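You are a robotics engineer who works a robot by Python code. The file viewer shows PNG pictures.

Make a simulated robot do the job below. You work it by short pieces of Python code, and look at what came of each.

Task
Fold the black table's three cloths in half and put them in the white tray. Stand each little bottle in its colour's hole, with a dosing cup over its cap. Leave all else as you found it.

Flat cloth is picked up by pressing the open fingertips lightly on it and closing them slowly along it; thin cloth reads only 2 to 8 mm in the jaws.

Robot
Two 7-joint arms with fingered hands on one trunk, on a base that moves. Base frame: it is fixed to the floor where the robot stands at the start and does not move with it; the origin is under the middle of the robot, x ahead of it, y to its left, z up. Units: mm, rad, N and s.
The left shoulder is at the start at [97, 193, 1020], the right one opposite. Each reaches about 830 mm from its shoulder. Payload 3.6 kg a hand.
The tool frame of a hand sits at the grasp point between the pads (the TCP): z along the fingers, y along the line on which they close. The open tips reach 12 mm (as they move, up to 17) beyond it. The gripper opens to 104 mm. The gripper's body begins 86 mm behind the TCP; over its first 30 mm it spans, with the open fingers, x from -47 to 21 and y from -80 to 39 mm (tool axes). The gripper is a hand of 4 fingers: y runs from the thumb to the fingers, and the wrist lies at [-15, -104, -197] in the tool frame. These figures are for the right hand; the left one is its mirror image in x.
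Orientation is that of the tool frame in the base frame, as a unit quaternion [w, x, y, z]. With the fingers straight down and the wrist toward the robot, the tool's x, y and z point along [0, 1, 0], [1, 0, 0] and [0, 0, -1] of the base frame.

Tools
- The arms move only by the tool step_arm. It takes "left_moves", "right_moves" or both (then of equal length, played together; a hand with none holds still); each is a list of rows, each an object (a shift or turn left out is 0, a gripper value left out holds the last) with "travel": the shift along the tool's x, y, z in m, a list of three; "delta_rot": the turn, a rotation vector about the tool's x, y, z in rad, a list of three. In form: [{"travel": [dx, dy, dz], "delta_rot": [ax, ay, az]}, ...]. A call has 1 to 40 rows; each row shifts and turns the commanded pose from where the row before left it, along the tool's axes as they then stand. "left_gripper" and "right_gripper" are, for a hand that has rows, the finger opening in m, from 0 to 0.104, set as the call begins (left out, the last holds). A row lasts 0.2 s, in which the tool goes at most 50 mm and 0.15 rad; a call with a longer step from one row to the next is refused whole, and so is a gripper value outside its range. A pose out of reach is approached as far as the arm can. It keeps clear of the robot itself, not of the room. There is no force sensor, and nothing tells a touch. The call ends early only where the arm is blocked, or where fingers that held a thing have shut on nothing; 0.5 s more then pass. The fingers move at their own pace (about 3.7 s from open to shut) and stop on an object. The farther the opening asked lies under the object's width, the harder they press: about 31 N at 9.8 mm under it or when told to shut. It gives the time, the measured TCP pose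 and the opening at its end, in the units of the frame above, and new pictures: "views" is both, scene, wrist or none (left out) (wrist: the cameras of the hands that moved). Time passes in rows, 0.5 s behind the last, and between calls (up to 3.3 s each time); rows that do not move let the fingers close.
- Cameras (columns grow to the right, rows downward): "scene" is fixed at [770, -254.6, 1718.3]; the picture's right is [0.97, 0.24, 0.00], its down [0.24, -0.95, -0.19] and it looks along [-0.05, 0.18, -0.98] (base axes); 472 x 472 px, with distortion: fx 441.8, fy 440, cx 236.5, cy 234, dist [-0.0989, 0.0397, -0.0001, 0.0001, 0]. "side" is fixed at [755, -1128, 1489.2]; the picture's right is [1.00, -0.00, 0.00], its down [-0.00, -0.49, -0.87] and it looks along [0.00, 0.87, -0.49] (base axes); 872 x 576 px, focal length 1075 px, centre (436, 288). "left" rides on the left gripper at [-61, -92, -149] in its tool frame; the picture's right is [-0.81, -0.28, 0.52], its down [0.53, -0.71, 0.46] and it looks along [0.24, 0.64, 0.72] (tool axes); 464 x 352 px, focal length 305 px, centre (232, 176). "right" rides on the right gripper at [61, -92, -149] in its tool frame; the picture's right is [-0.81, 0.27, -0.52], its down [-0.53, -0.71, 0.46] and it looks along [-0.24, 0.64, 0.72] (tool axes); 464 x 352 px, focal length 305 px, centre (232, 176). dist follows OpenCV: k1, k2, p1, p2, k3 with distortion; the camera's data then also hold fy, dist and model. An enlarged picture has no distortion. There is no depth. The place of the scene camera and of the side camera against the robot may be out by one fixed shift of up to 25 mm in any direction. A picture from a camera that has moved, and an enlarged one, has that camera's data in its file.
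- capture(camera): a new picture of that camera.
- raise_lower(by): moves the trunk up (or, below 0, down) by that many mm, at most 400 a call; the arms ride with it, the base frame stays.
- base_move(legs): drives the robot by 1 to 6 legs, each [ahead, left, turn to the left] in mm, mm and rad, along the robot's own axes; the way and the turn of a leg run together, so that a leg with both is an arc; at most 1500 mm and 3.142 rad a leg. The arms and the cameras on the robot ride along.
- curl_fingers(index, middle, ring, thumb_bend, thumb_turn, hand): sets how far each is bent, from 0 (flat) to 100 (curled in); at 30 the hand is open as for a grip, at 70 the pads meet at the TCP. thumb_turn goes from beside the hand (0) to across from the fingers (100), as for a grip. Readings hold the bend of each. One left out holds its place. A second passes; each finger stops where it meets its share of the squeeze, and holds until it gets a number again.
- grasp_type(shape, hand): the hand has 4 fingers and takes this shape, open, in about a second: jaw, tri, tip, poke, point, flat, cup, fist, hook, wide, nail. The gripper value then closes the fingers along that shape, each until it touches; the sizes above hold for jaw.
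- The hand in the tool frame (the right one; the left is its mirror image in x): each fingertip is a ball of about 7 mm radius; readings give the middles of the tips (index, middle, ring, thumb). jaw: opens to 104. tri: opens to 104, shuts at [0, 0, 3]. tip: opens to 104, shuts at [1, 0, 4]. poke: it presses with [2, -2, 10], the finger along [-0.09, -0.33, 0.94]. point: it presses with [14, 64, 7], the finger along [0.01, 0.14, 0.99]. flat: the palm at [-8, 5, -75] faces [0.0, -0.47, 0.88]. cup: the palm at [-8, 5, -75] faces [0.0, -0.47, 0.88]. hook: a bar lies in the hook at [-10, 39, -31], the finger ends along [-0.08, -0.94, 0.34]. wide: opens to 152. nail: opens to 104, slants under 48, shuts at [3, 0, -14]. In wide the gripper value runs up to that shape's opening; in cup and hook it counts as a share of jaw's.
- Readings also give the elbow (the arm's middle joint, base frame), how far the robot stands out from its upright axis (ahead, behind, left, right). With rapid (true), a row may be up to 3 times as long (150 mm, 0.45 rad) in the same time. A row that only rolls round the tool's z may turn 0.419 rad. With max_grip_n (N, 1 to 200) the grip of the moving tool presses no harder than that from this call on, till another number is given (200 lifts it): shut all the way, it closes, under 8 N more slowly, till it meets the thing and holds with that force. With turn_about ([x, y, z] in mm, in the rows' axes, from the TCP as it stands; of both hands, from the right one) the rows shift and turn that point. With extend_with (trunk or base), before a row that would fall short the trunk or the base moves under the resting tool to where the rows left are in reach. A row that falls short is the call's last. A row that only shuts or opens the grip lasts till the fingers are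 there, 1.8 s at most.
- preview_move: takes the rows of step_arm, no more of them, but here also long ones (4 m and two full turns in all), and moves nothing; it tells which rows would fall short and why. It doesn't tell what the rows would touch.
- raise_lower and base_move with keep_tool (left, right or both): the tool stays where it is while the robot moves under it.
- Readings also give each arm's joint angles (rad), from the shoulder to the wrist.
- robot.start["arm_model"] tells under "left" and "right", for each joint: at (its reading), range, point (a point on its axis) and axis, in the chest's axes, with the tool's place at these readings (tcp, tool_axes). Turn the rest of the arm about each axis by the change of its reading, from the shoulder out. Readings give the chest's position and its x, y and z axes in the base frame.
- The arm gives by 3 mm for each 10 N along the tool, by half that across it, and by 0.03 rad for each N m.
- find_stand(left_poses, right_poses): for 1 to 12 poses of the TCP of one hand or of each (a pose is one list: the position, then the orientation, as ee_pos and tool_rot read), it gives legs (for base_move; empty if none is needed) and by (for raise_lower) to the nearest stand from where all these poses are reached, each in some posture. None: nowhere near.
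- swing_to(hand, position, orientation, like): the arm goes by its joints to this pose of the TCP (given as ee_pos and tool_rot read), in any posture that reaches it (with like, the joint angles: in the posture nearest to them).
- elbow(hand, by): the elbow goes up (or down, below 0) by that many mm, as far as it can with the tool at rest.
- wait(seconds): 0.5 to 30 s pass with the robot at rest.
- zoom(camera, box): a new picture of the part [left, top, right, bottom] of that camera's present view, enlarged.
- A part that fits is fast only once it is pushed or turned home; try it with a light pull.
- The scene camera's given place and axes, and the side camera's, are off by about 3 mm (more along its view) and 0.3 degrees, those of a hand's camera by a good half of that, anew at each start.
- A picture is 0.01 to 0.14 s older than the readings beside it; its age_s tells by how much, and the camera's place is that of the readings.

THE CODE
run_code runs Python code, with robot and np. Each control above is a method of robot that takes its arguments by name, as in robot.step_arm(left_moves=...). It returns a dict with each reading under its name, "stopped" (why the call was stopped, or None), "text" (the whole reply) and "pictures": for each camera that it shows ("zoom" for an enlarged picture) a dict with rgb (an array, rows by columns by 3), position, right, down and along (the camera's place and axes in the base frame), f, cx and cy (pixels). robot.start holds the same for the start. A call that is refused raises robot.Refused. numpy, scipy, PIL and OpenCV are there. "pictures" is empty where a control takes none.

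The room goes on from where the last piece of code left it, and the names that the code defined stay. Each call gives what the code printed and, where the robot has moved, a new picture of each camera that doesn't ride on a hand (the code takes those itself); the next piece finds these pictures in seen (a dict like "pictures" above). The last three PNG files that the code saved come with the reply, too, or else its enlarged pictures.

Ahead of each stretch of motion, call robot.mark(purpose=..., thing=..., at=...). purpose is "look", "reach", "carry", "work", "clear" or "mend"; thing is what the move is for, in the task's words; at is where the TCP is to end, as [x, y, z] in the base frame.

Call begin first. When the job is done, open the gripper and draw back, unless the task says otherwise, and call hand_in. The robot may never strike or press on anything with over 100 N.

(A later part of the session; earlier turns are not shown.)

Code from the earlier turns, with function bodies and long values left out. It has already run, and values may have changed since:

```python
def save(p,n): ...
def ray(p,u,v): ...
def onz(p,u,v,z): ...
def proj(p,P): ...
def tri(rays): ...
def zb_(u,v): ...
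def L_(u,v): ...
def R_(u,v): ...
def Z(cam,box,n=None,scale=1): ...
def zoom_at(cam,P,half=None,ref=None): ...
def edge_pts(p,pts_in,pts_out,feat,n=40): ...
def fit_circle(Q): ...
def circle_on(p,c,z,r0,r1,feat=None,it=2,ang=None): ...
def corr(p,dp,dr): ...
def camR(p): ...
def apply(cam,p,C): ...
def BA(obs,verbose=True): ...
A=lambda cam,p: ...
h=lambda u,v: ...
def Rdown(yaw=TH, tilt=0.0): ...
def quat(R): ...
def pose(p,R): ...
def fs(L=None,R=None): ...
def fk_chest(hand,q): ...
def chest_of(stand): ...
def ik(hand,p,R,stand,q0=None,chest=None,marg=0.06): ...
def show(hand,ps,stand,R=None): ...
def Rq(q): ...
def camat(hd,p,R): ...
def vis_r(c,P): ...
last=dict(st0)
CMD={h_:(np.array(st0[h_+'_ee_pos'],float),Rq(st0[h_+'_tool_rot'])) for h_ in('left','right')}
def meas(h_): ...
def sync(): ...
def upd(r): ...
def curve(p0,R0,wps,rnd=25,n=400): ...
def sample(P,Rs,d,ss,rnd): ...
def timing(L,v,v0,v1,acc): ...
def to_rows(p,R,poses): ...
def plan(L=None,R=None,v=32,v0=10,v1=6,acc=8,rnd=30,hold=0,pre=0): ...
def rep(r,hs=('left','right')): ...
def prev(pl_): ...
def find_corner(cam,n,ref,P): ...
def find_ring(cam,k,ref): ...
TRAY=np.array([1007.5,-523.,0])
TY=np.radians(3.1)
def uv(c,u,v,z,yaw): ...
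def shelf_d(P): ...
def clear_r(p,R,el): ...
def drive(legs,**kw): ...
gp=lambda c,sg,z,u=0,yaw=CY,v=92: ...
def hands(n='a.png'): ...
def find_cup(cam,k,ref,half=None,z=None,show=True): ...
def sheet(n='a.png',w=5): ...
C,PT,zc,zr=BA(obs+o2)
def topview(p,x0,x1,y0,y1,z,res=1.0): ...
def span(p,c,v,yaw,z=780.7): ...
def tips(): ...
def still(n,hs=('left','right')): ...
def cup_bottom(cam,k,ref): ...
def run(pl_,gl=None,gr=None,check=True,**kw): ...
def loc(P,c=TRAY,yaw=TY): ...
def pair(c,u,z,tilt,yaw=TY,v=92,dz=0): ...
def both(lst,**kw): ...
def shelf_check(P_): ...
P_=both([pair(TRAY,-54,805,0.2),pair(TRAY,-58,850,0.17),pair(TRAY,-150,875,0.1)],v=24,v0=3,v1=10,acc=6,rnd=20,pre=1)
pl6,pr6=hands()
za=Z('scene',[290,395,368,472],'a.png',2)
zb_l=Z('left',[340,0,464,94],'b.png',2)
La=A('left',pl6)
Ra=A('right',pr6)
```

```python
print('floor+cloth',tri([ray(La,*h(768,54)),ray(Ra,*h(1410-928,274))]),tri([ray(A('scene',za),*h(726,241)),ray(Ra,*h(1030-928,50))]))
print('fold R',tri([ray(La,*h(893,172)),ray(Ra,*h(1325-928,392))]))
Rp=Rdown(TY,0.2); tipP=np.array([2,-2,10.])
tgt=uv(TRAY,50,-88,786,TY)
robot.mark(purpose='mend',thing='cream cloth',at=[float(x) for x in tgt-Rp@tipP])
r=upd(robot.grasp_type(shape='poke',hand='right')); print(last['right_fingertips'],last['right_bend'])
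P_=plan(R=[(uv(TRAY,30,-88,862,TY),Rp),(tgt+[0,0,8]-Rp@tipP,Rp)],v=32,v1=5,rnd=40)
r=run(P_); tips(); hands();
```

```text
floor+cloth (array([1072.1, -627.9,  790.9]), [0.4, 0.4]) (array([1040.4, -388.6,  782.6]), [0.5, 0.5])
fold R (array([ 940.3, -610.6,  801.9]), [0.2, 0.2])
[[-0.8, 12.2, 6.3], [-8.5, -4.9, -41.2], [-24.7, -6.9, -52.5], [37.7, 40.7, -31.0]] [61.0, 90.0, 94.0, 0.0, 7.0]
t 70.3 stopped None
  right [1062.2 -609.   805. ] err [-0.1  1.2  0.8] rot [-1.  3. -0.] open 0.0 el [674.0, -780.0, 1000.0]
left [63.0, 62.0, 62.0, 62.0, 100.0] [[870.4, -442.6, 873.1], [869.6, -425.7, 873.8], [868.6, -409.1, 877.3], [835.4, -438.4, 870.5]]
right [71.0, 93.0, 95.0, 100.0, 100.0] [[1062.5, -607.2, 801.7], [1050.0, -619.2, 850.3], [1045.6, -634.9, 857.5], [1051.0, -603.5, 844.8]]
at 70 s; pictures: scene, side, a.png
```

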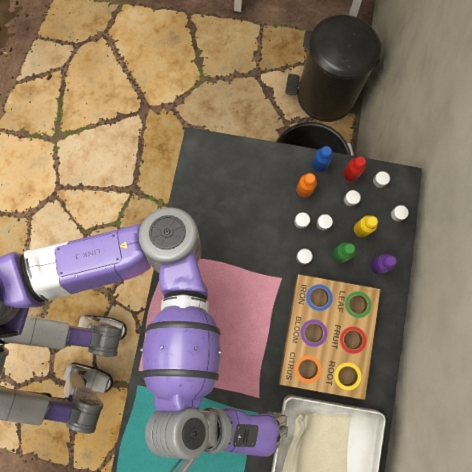

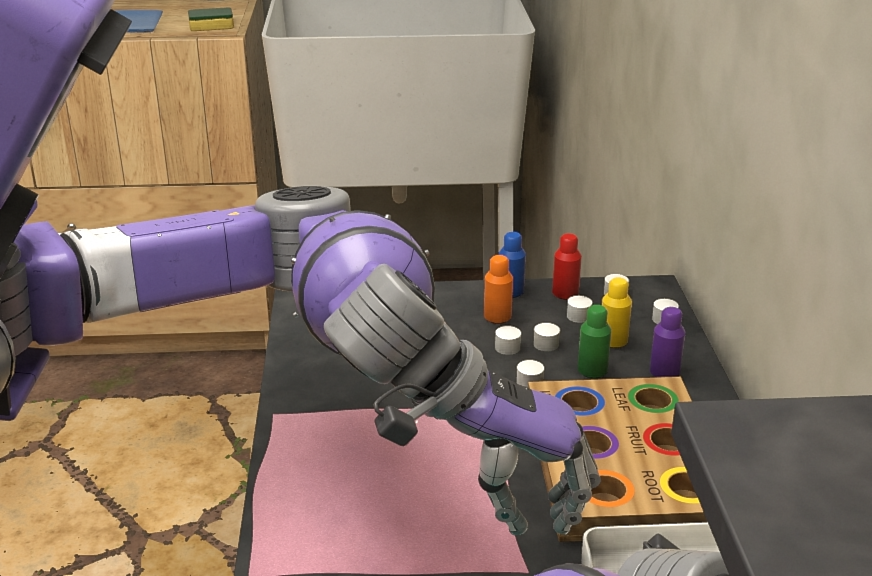

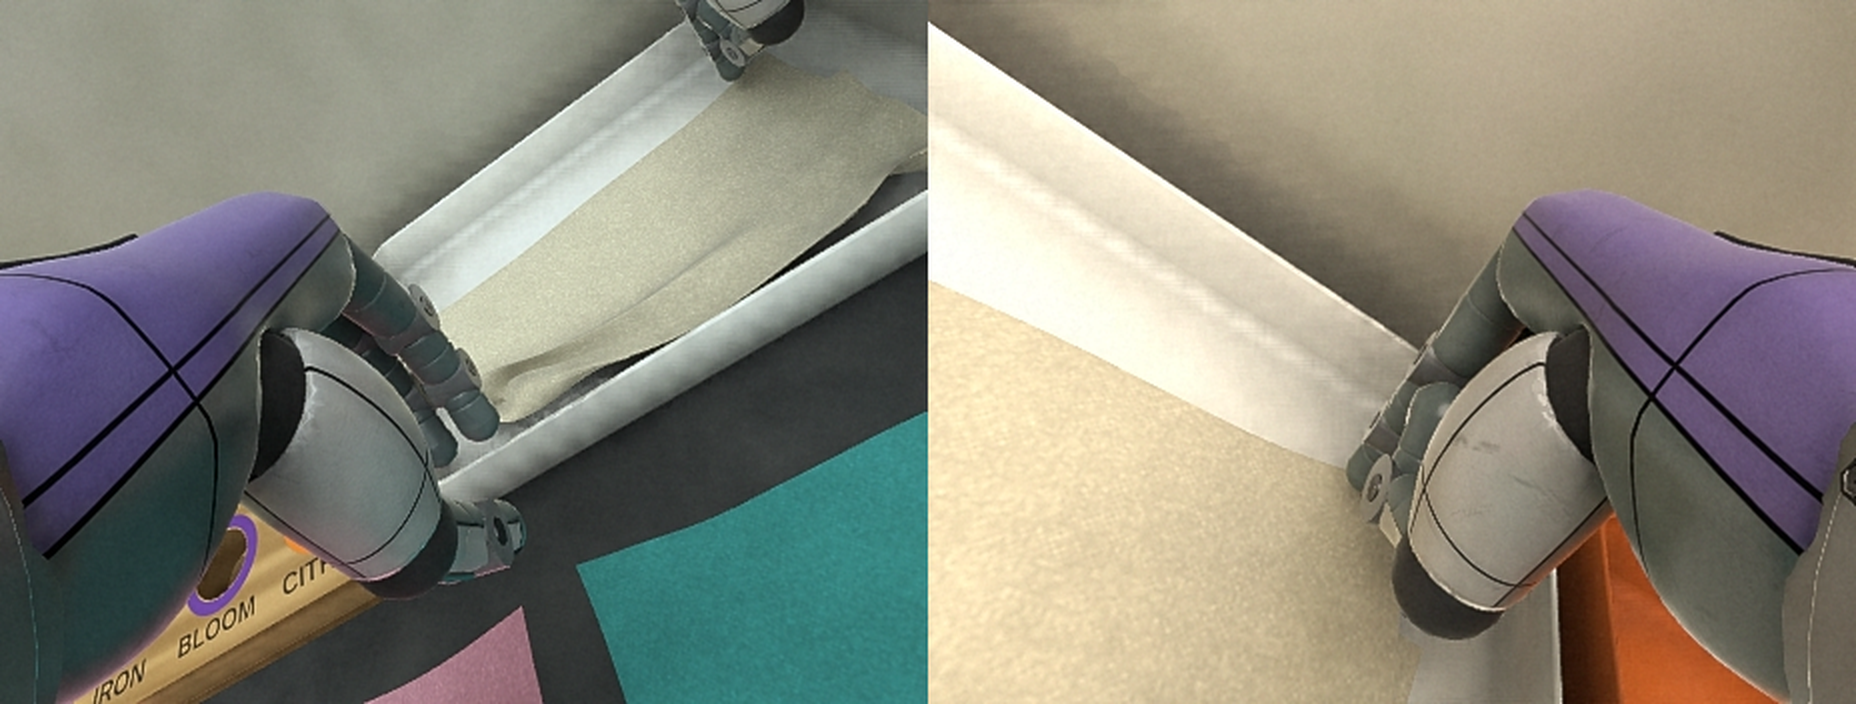

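```python
pr7=robot.capture(camera='right')['pictures']['right']; R7=A('right',pr7)
print([loc(onz(R7,*h(u-928,v),786)) for u,v in [(1345,468),(1250,432),(1100,358)]])
tb=np.array(last['right_fingertips'][0])
r=run(plan(R=[(uv(TRAY,42,-88,789.0,TY)-Rp@tb,Rp)],v=7,v0=6,v1=2,acc=3)); tips()
```

```text
[array([ 60.7, -84. ]), array([ 53.9, -50.9]), array([50. , -3.8])]
t 71.2 stopped None
  right [1053.9 -608.9  794.3] err [-0.   1.5  2. ] rot [ 0.  2. -0.] open 0.0 el [672.0, -788.0, 995.0]
left [63.0, 62.0, 62.0, 62.0, 100.0] [[870.3, -442.4, 873.2], [869.5, -425.5, 873.9], [868.5, -408.9, 877.4], [835.3, -438.2, 870.6]]
right [71.0, 93.0, 95.0, 100.0, 100.0] [[1054.5, -606.7, 791.6], [1041.7, -619.2, 839.6], [1037.3, -634.9, 846.8], [1042.6, -603.4, 834.1]]
at 71 s; pictures: scene, side
```

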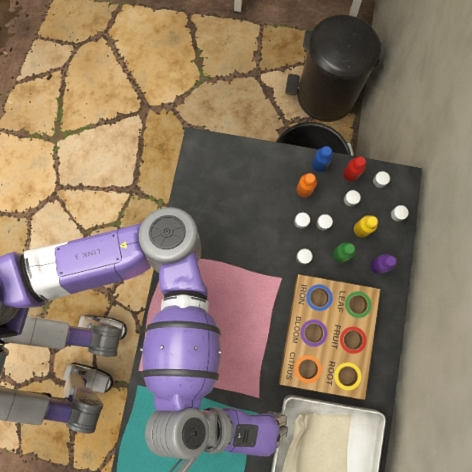

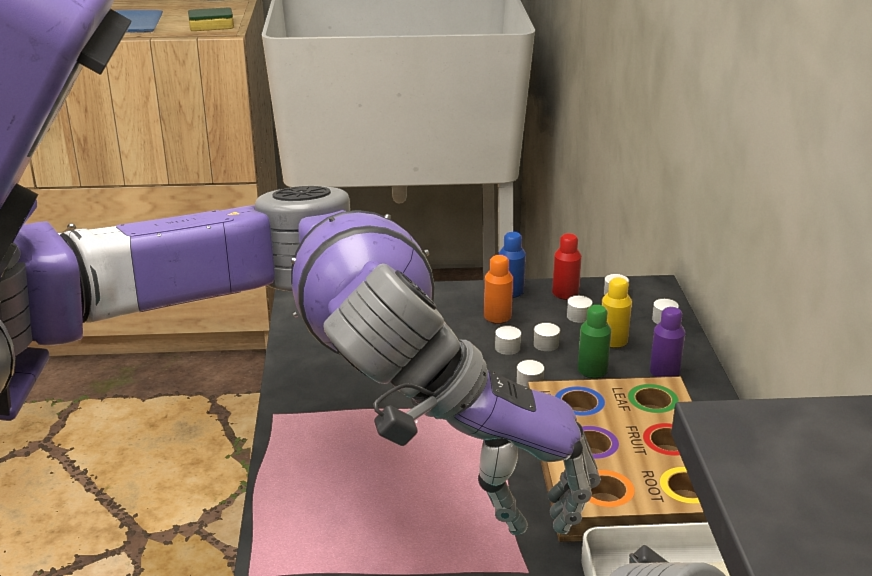

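```python
p=CMD['right'][0]; q=p+uv([0,0],-25,-2,0.4,TY)
r=run(plan(R=[(q,Rp)],v=6,v0=4,v1=4,acc=3)); tips()
hands(); zz=Z('left',[330,0,464,102],'b.png',2)
```

```text
t 72.6 stopped None
  right [1028.8 -612.7  794.1] err [-0.3  1.1  1.4] rot [ 0.  2. -0.] open 0.0 el [664.0, -815.0, 996.0]
left [63.0, 62.0, 62.0, 62.0, 100.0] [[870.3, -442.5, 873.1], [869.5, -425.6, 873.8], [868.5, -409.0, 877.3], [835.3, -438.3, 870.5]]
right [71.0, 93.0, 95.0, 100.0, 100.0] [[1029.4, -610.5, 791.4], [1016.6, -623.0, 839.4], [1012.2, -638.7, 846.6], [1017.5, -607.2, 833.9]]
at 73 s; pictures: scene, side, a.png, b.png
```

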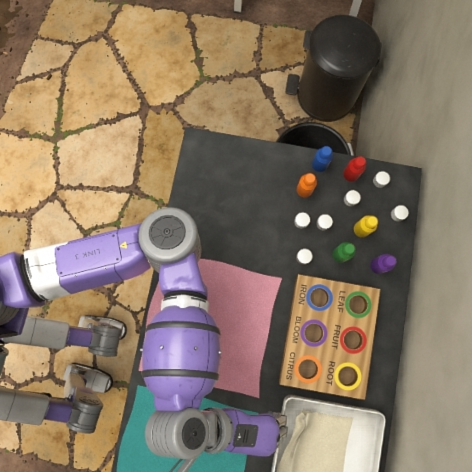

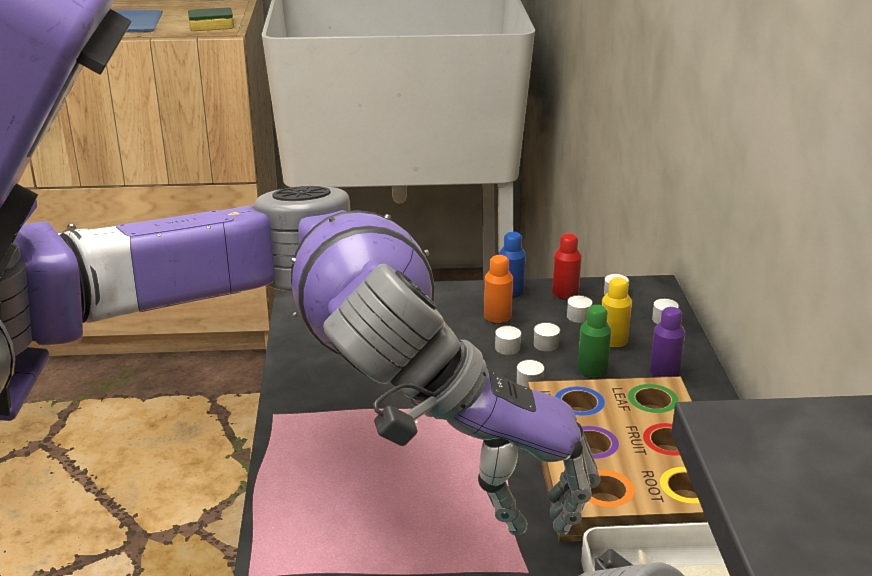

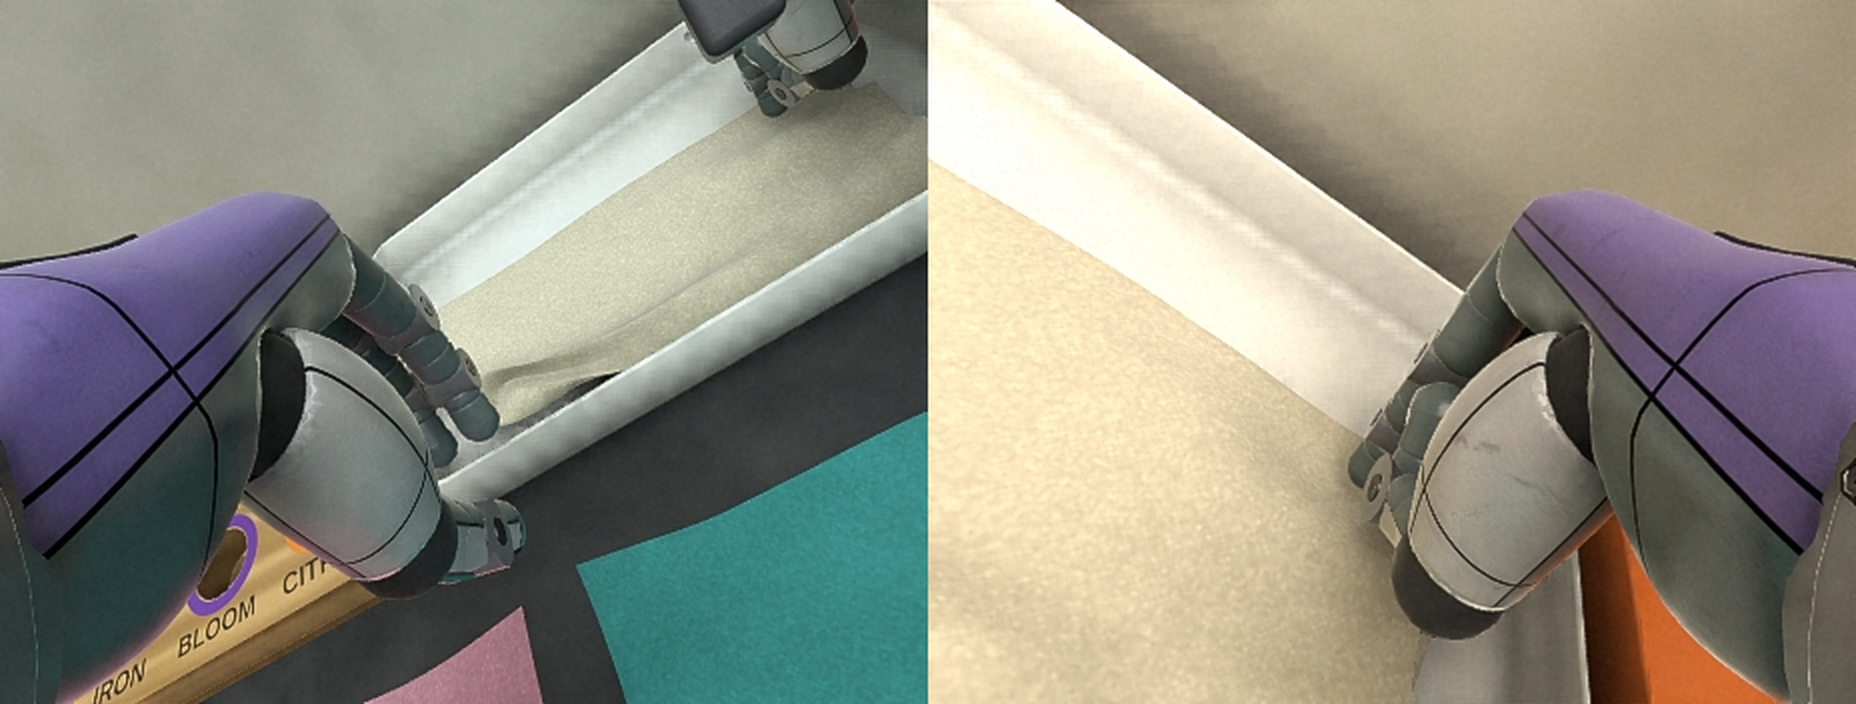

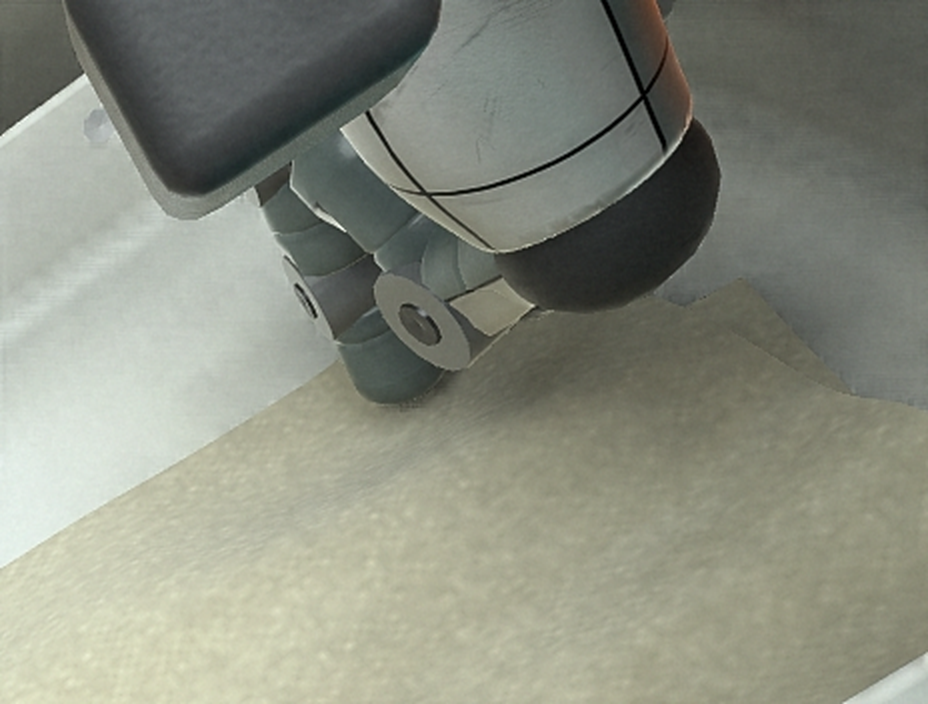

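```python
Zl=A('left',zz); Zl0=A('left',zb_l)
print('lower corner before',loc(onz(Zl0,*h(623,259),784.5)),'now',loc(onz(Zl,*h(743,279),784.5)))
print('top edge',[loc(onz(Zl,*h(*p),785.5)) for p in [(0,568),(170,465),(335,362),(655,295),(690,305),(855,395)]])
pr7=robot.capture(camera='right')['pictures']['right']; R7=A('right',pr7)
print([loc(onz(R7,*h(u-928,v),786)) for u,v in [(1360,438),(1180,320),(930,163),(1418,650),(1415,700)]])
Z('scene',[270,400,342,472],'a.png',2);
```

```text
lower corner before [  17.9 -124.1] now [  -1.4 -124.8]
top edge [array([ 37.9, -28.3]), array([ 35.2, -57.4]), array([ 33.3, -84.6]), array([   4.9, -116.6]), array([  -1. , -117.6]), array([ -33.1, -117.1])]
[array([ 31.4, -83.7]), array([ 34.7, -17.7]), array([36.2, 58.5]), array([ -23.8, -116.1]), array([ -35.9, -117.2])]
at 73 s; pictures: a.png
```

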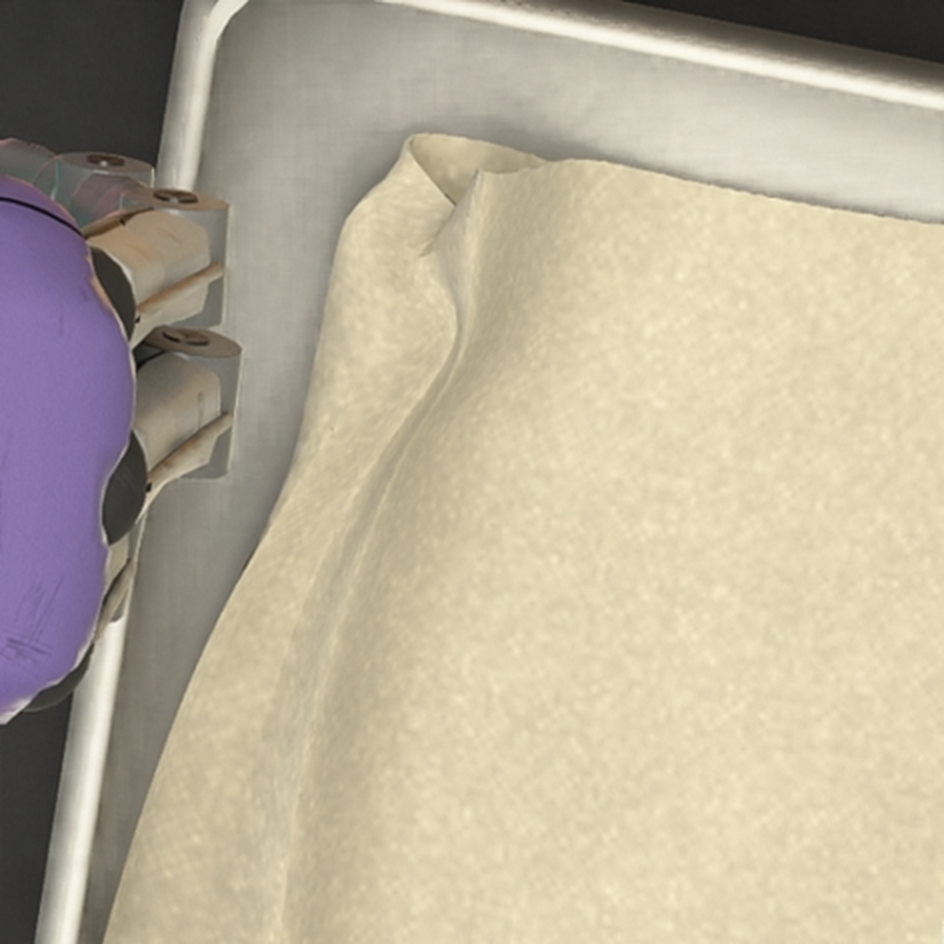

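```python
p=CMD['right'][0]; q=p+uv([0,0],-16,-2,0.3,TY)
r=run(plan(R=[(q,Rp)],v=6,v0=4,v1=4,acc=3)); tips()
hands(); zz=Z('left',[330,0,464,102],'b.png',2); Z('scene',[270,400,342,472],'c.png',2);
```

```text
t 73.9 stopped None
  right [1013.2 -615.5  794. ] err [-0.   1.1  1. ] rot [ 0.  2. -1.] open 0.0 el [658.0, -829.0, 1001.0]
left [63.0, 62.0, 62.0, 62.0, 100.0] [[870.2, -442.5, 872.8], [869.4, -425.6, 873.5], [868.4, -409.0, 877.0], [835.2, -438.3, 870.2]]
right [71.0, 93.0, 95.0, 100.0, 100.0] [[1012.3, -613.7, 790.4], [1001.0, -625.8, 839.3], [996.5, -641.4, 846.5], [1001.9, -610.0, 833.8]]
at 74 s; pictures: scene, side, a.png, b.png, c.png
```

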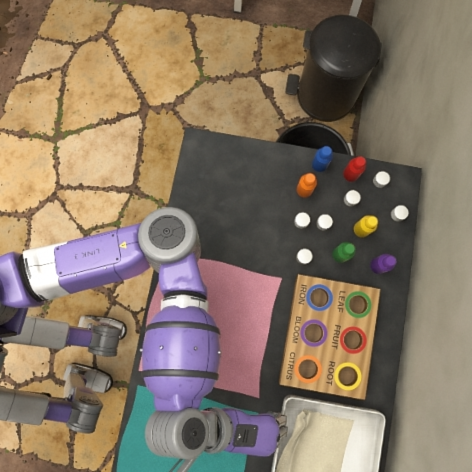

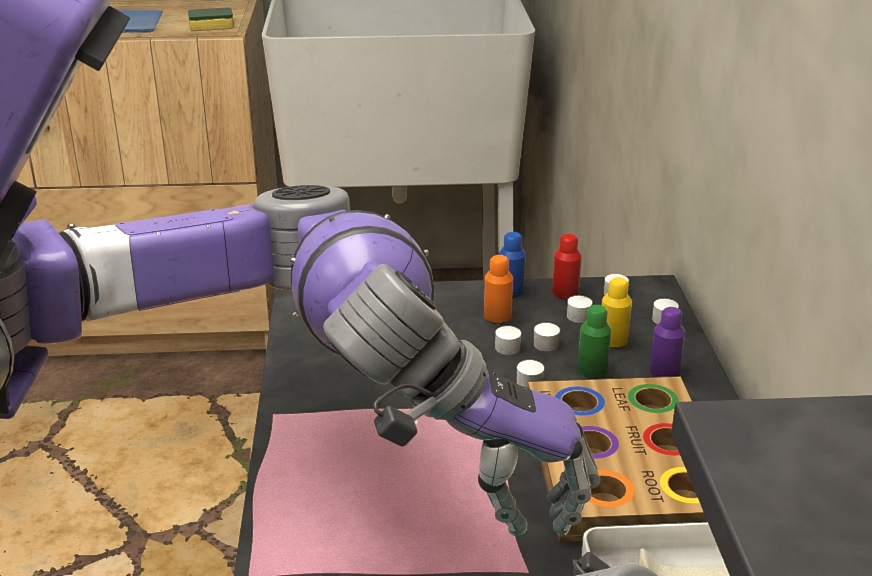

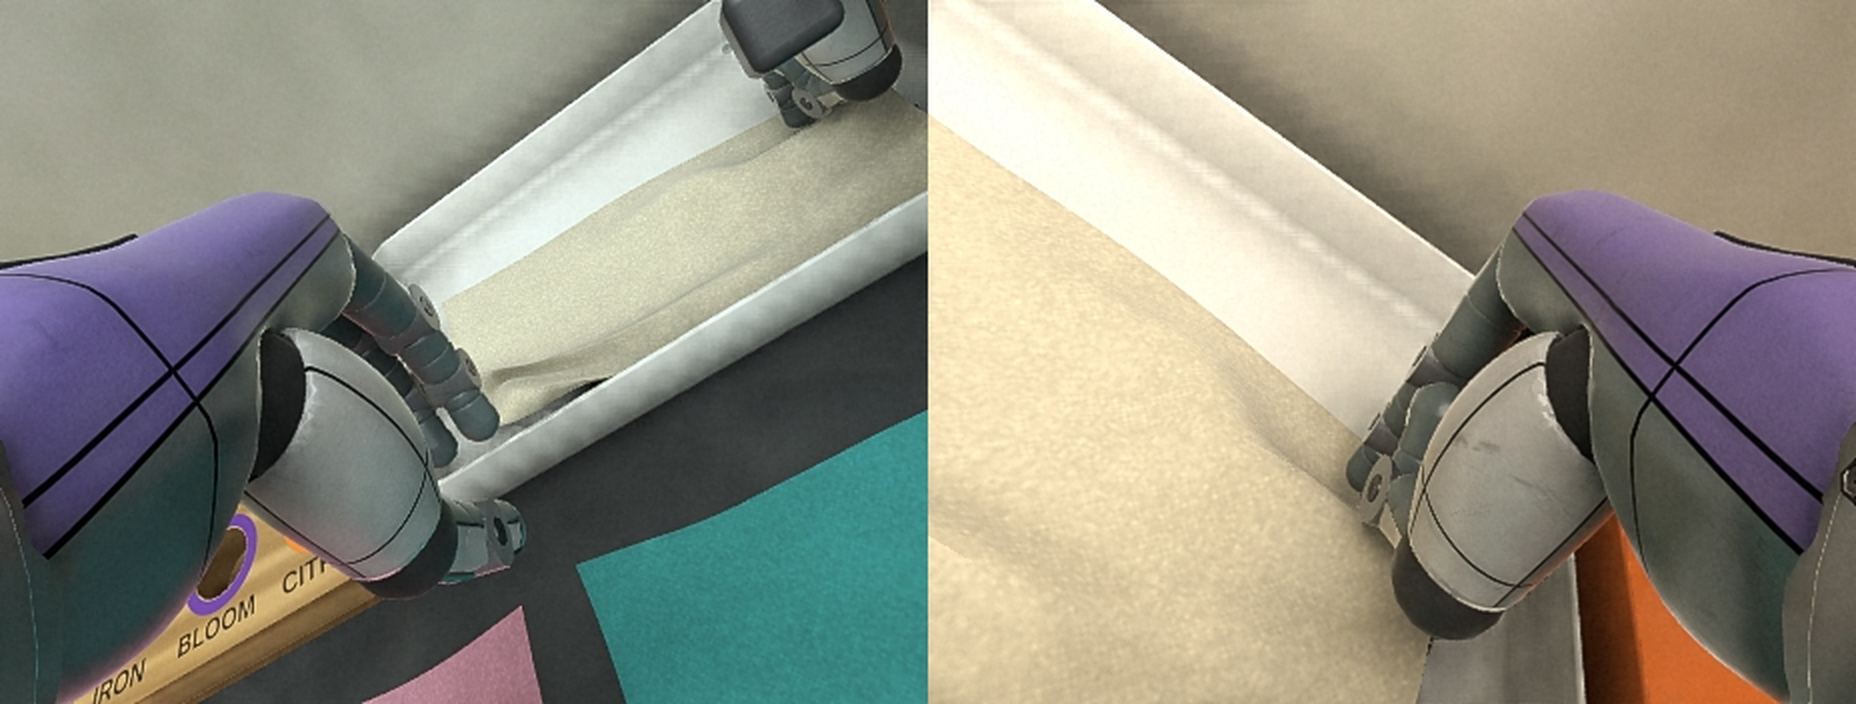

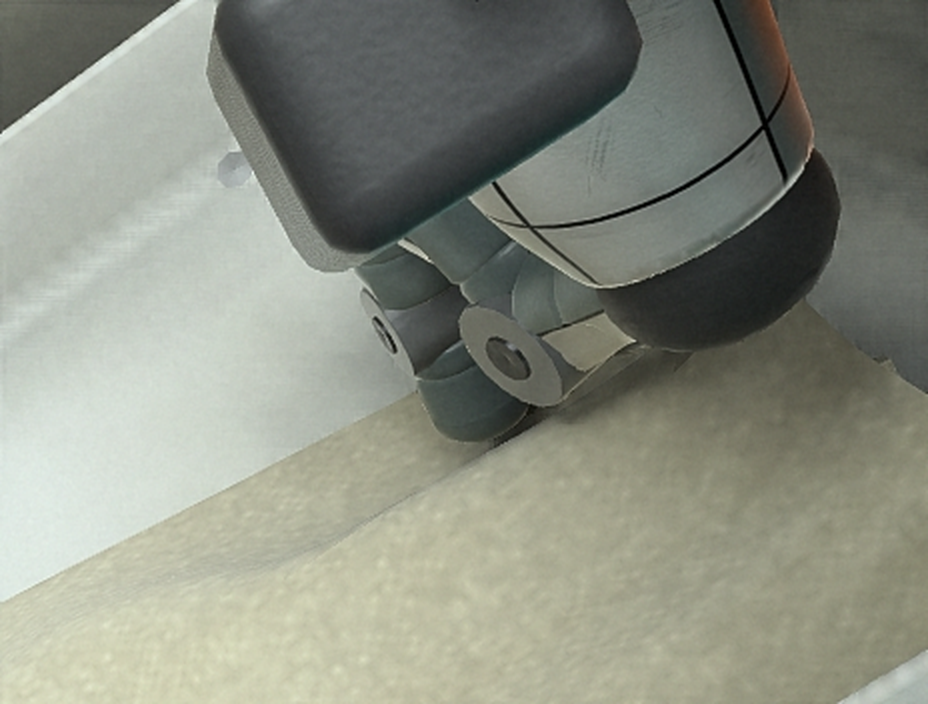

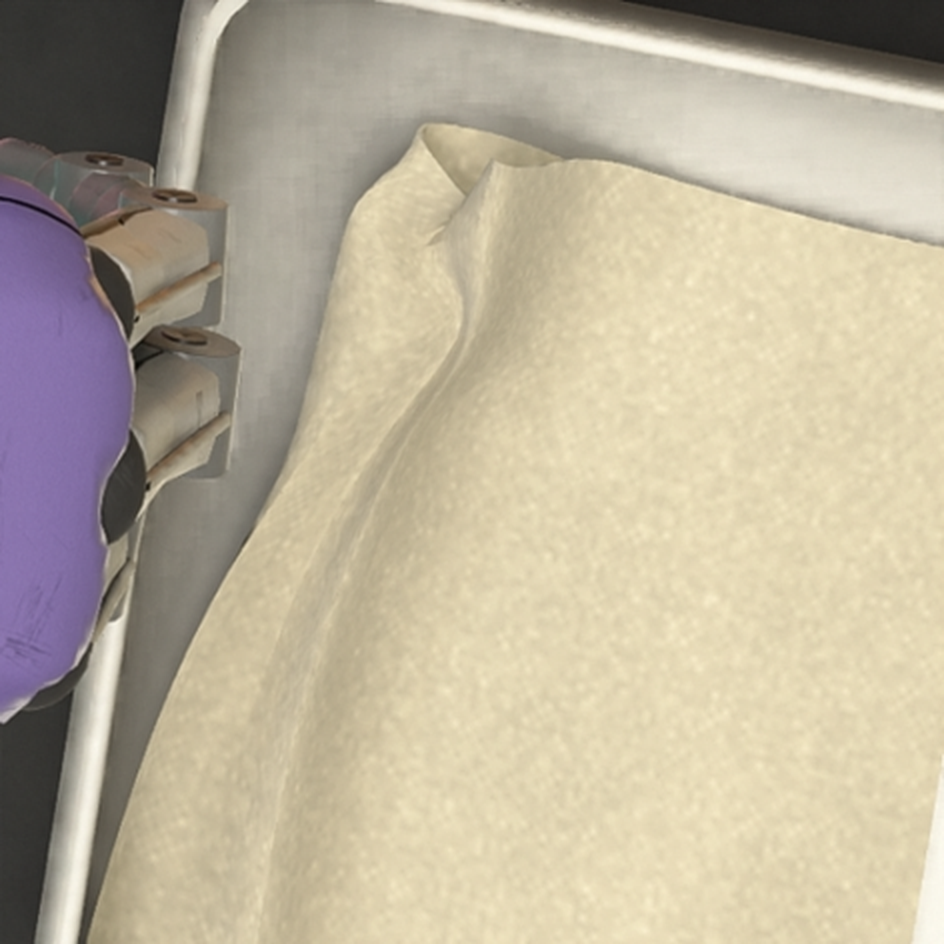

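```python
robot.mark(purpose='clear',thing='cream cloth',at=[float(x) for x in uv(TRAY,-150,-92,875,TY)])
r=run(plan(R=[(CMD['right'][0]+[0,0,55],Rp),pair(TRAY,-150,875,0.1)[1]],v=32,v0=12,v1=10,rnd=30))
r=upd(robot.grasp_type(shape='jaw',hand='right'))
pl6,pr6=hands(); zz=Z('left',[330,10,464,112],'b.png',2); Z('right',[170,100,330,221],'c.png',2);
```

```text
t 76.1 stopped None
  right [ 861.8 -622.4  875.3] err [-0.9  0.6  0.3] rot [-5. -2. -3.] open 0.0 el [613.0, -903.0, 1048.0]
at 78 s; pictures: scene, side, a.png, b.png, c.png
```

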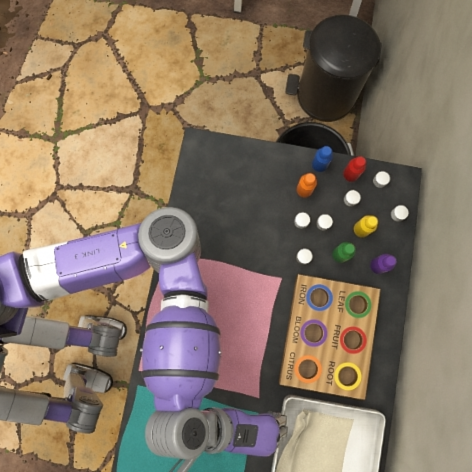

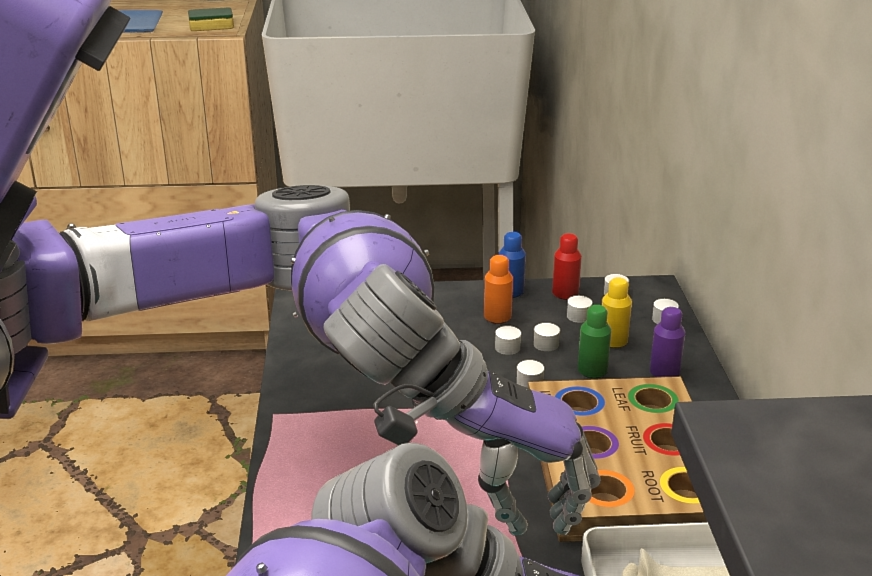

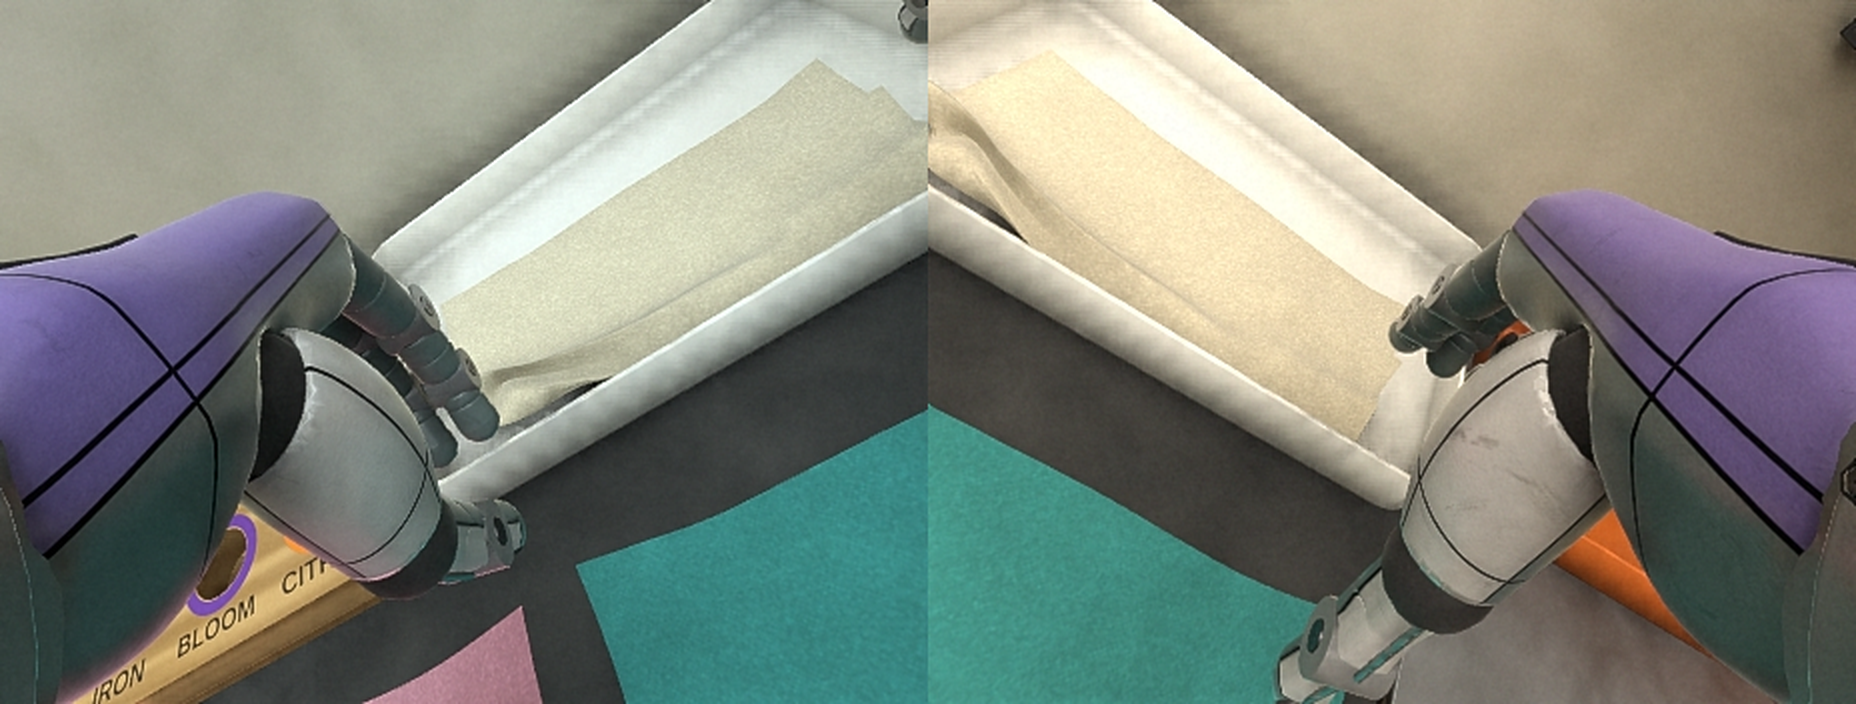

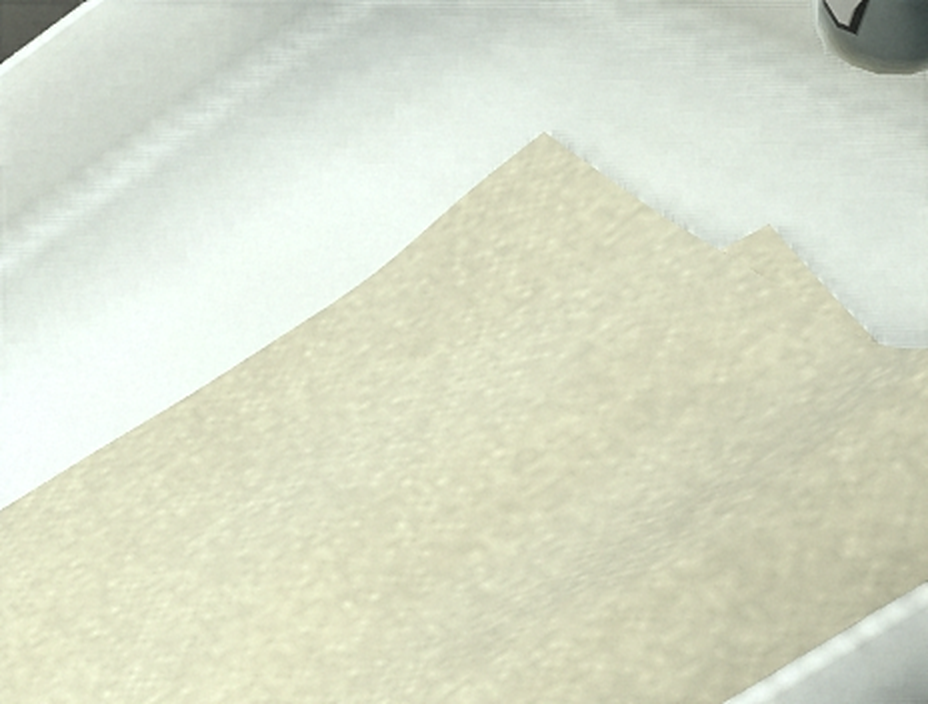

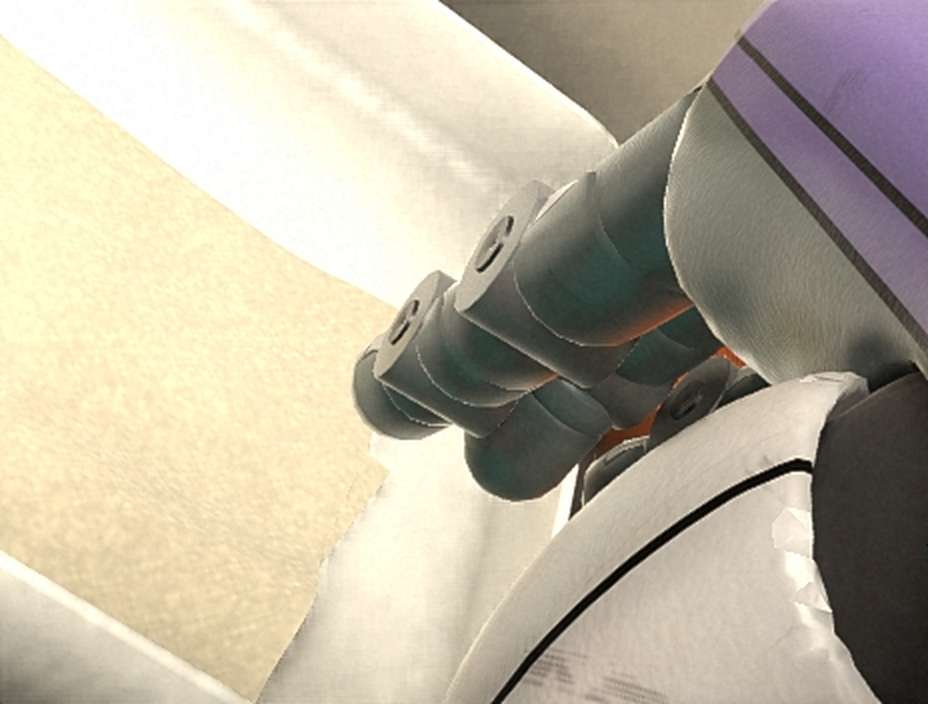

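```python
Zl=A('left',zz); La=A('left',pl6);Ra=A('right',pr6)
zrr=Z('right',[170,100,330,221]); Zr=A('right',zrr)
P,e=tri([ray(Zl,*h(770,225)),ray(Zr,*h(389,469))]); print('lower corner',loc(P),P[2],e)
for z in(785,788,791): print('top corner',z,loc(onz(Zl,*h(545,131),z)))
print('top edge R cam',[loc(onz(Zr,*h(*p),785.5)) for p in [(0,38),(285,247),(395,305)]])
print('top edge L cam',[loc(onz(Zl,*h(*p),785.5)) for p in [(0,510),(370,278),(480,183)]])
print('top L corner',loc(onz(Ra,*h(1050-928,50),785)))
Z('side',[590,510,690,576],'a.png'); Z('right',[0,0,160,121],'b.png',2);
```

```text
lower corner [  -9.7 -122.9] 786.7068786129636 [0.1, 0.1]
top corner 785 [  37.4 -121.8]
top corner 788 [  33.6 -119.8]
top corner 791 [  29.8 -117.7]
top edge R cam [array([ 34.6, -15.8]), array([ 31. , -86.4]), array([  35.9, -113.6])]
top edge L cam [array([ 35.1, -27. ]), array([ 31. , -89.3]), array([  35.2, -109.9])]
top L corner [ 44.5 123.7]
at 81 s; pictures: a.png, b.png
```

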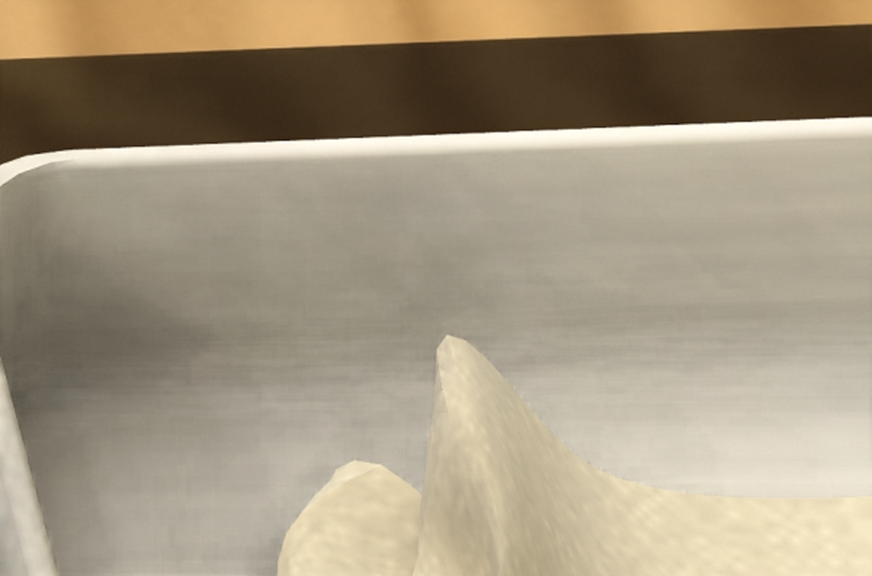

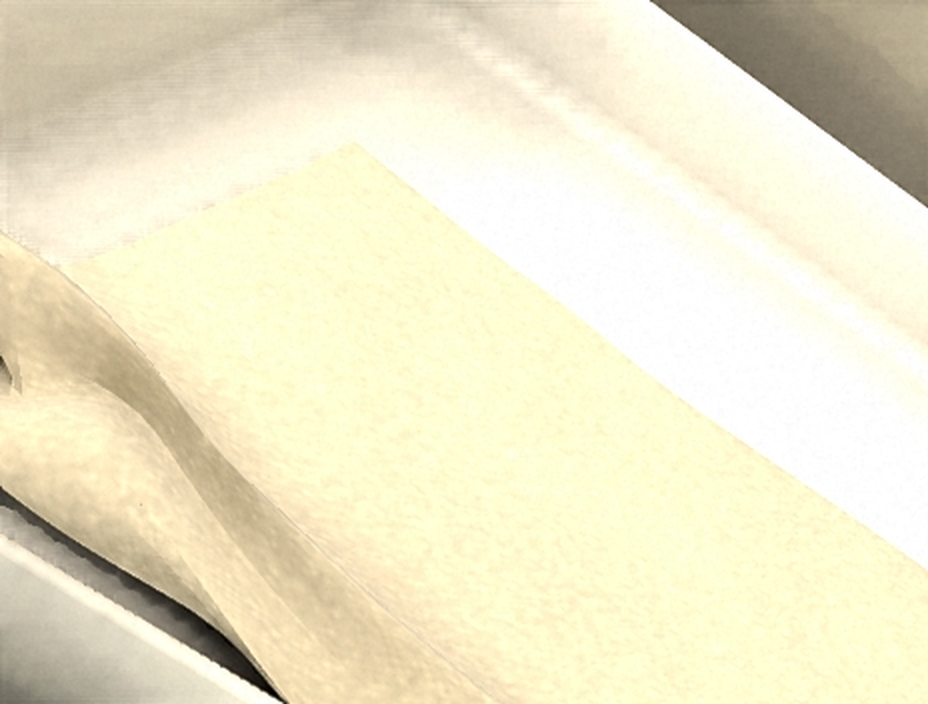

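```python
robot.mark(purpose='mend',thing='cream cloth',at=[float(x) for x in uv(TRAY,64,-88,794,TY)])
r=upd(robot.grasp_type(shape='poke',hand='right'))
T=lambda u,v,z,R=Rp: (uv(TRAY,u,v,z,TY)-R@tb,R)
r=run(plan(R=[T(0,-86,860),T(16,-86,800)],v=32,v1=6,rnd=40),quiet=True)
tb=np.array(last['right_fingertips'][0])
r=run(plan(R=[T(16,-86,789.8),T(64,-84,789.8)],v=8,v0=6,v1=4,acc=3,rnd=0.5)); tips()
hands(); zz=Z('left',[330,0,464,102],'b.png',2); Z('scene',[270,390,390,472],'c.png',2);
```

```text
t 87.2 stopped None
  right [1074.3 -604.5  794. ] err [0.1 1.  1.6] rot [ 2.  0. -1.] open 0.0 el [678.0, -758.0, 995.0]
left [63.0, 62.0, 62.0, 62.0, 100.0] [[870.1, -442.6, 872.9], [869.3, -425.7, 873.6], [868.3, -409.1, 877.1], [835.1, -438.4, 870.3]]
right [71.0, 93.0, 95.0, 100.0, 100.0] [[1076.0, -602.4, 791.4], [1061.5, -614.7, 839.1], [1057.5, -630.2, 846.7], [1063.3, -598.6, 834.5]]
at 87 s; pictures: scene, side, a.png, b.png, c.png
```

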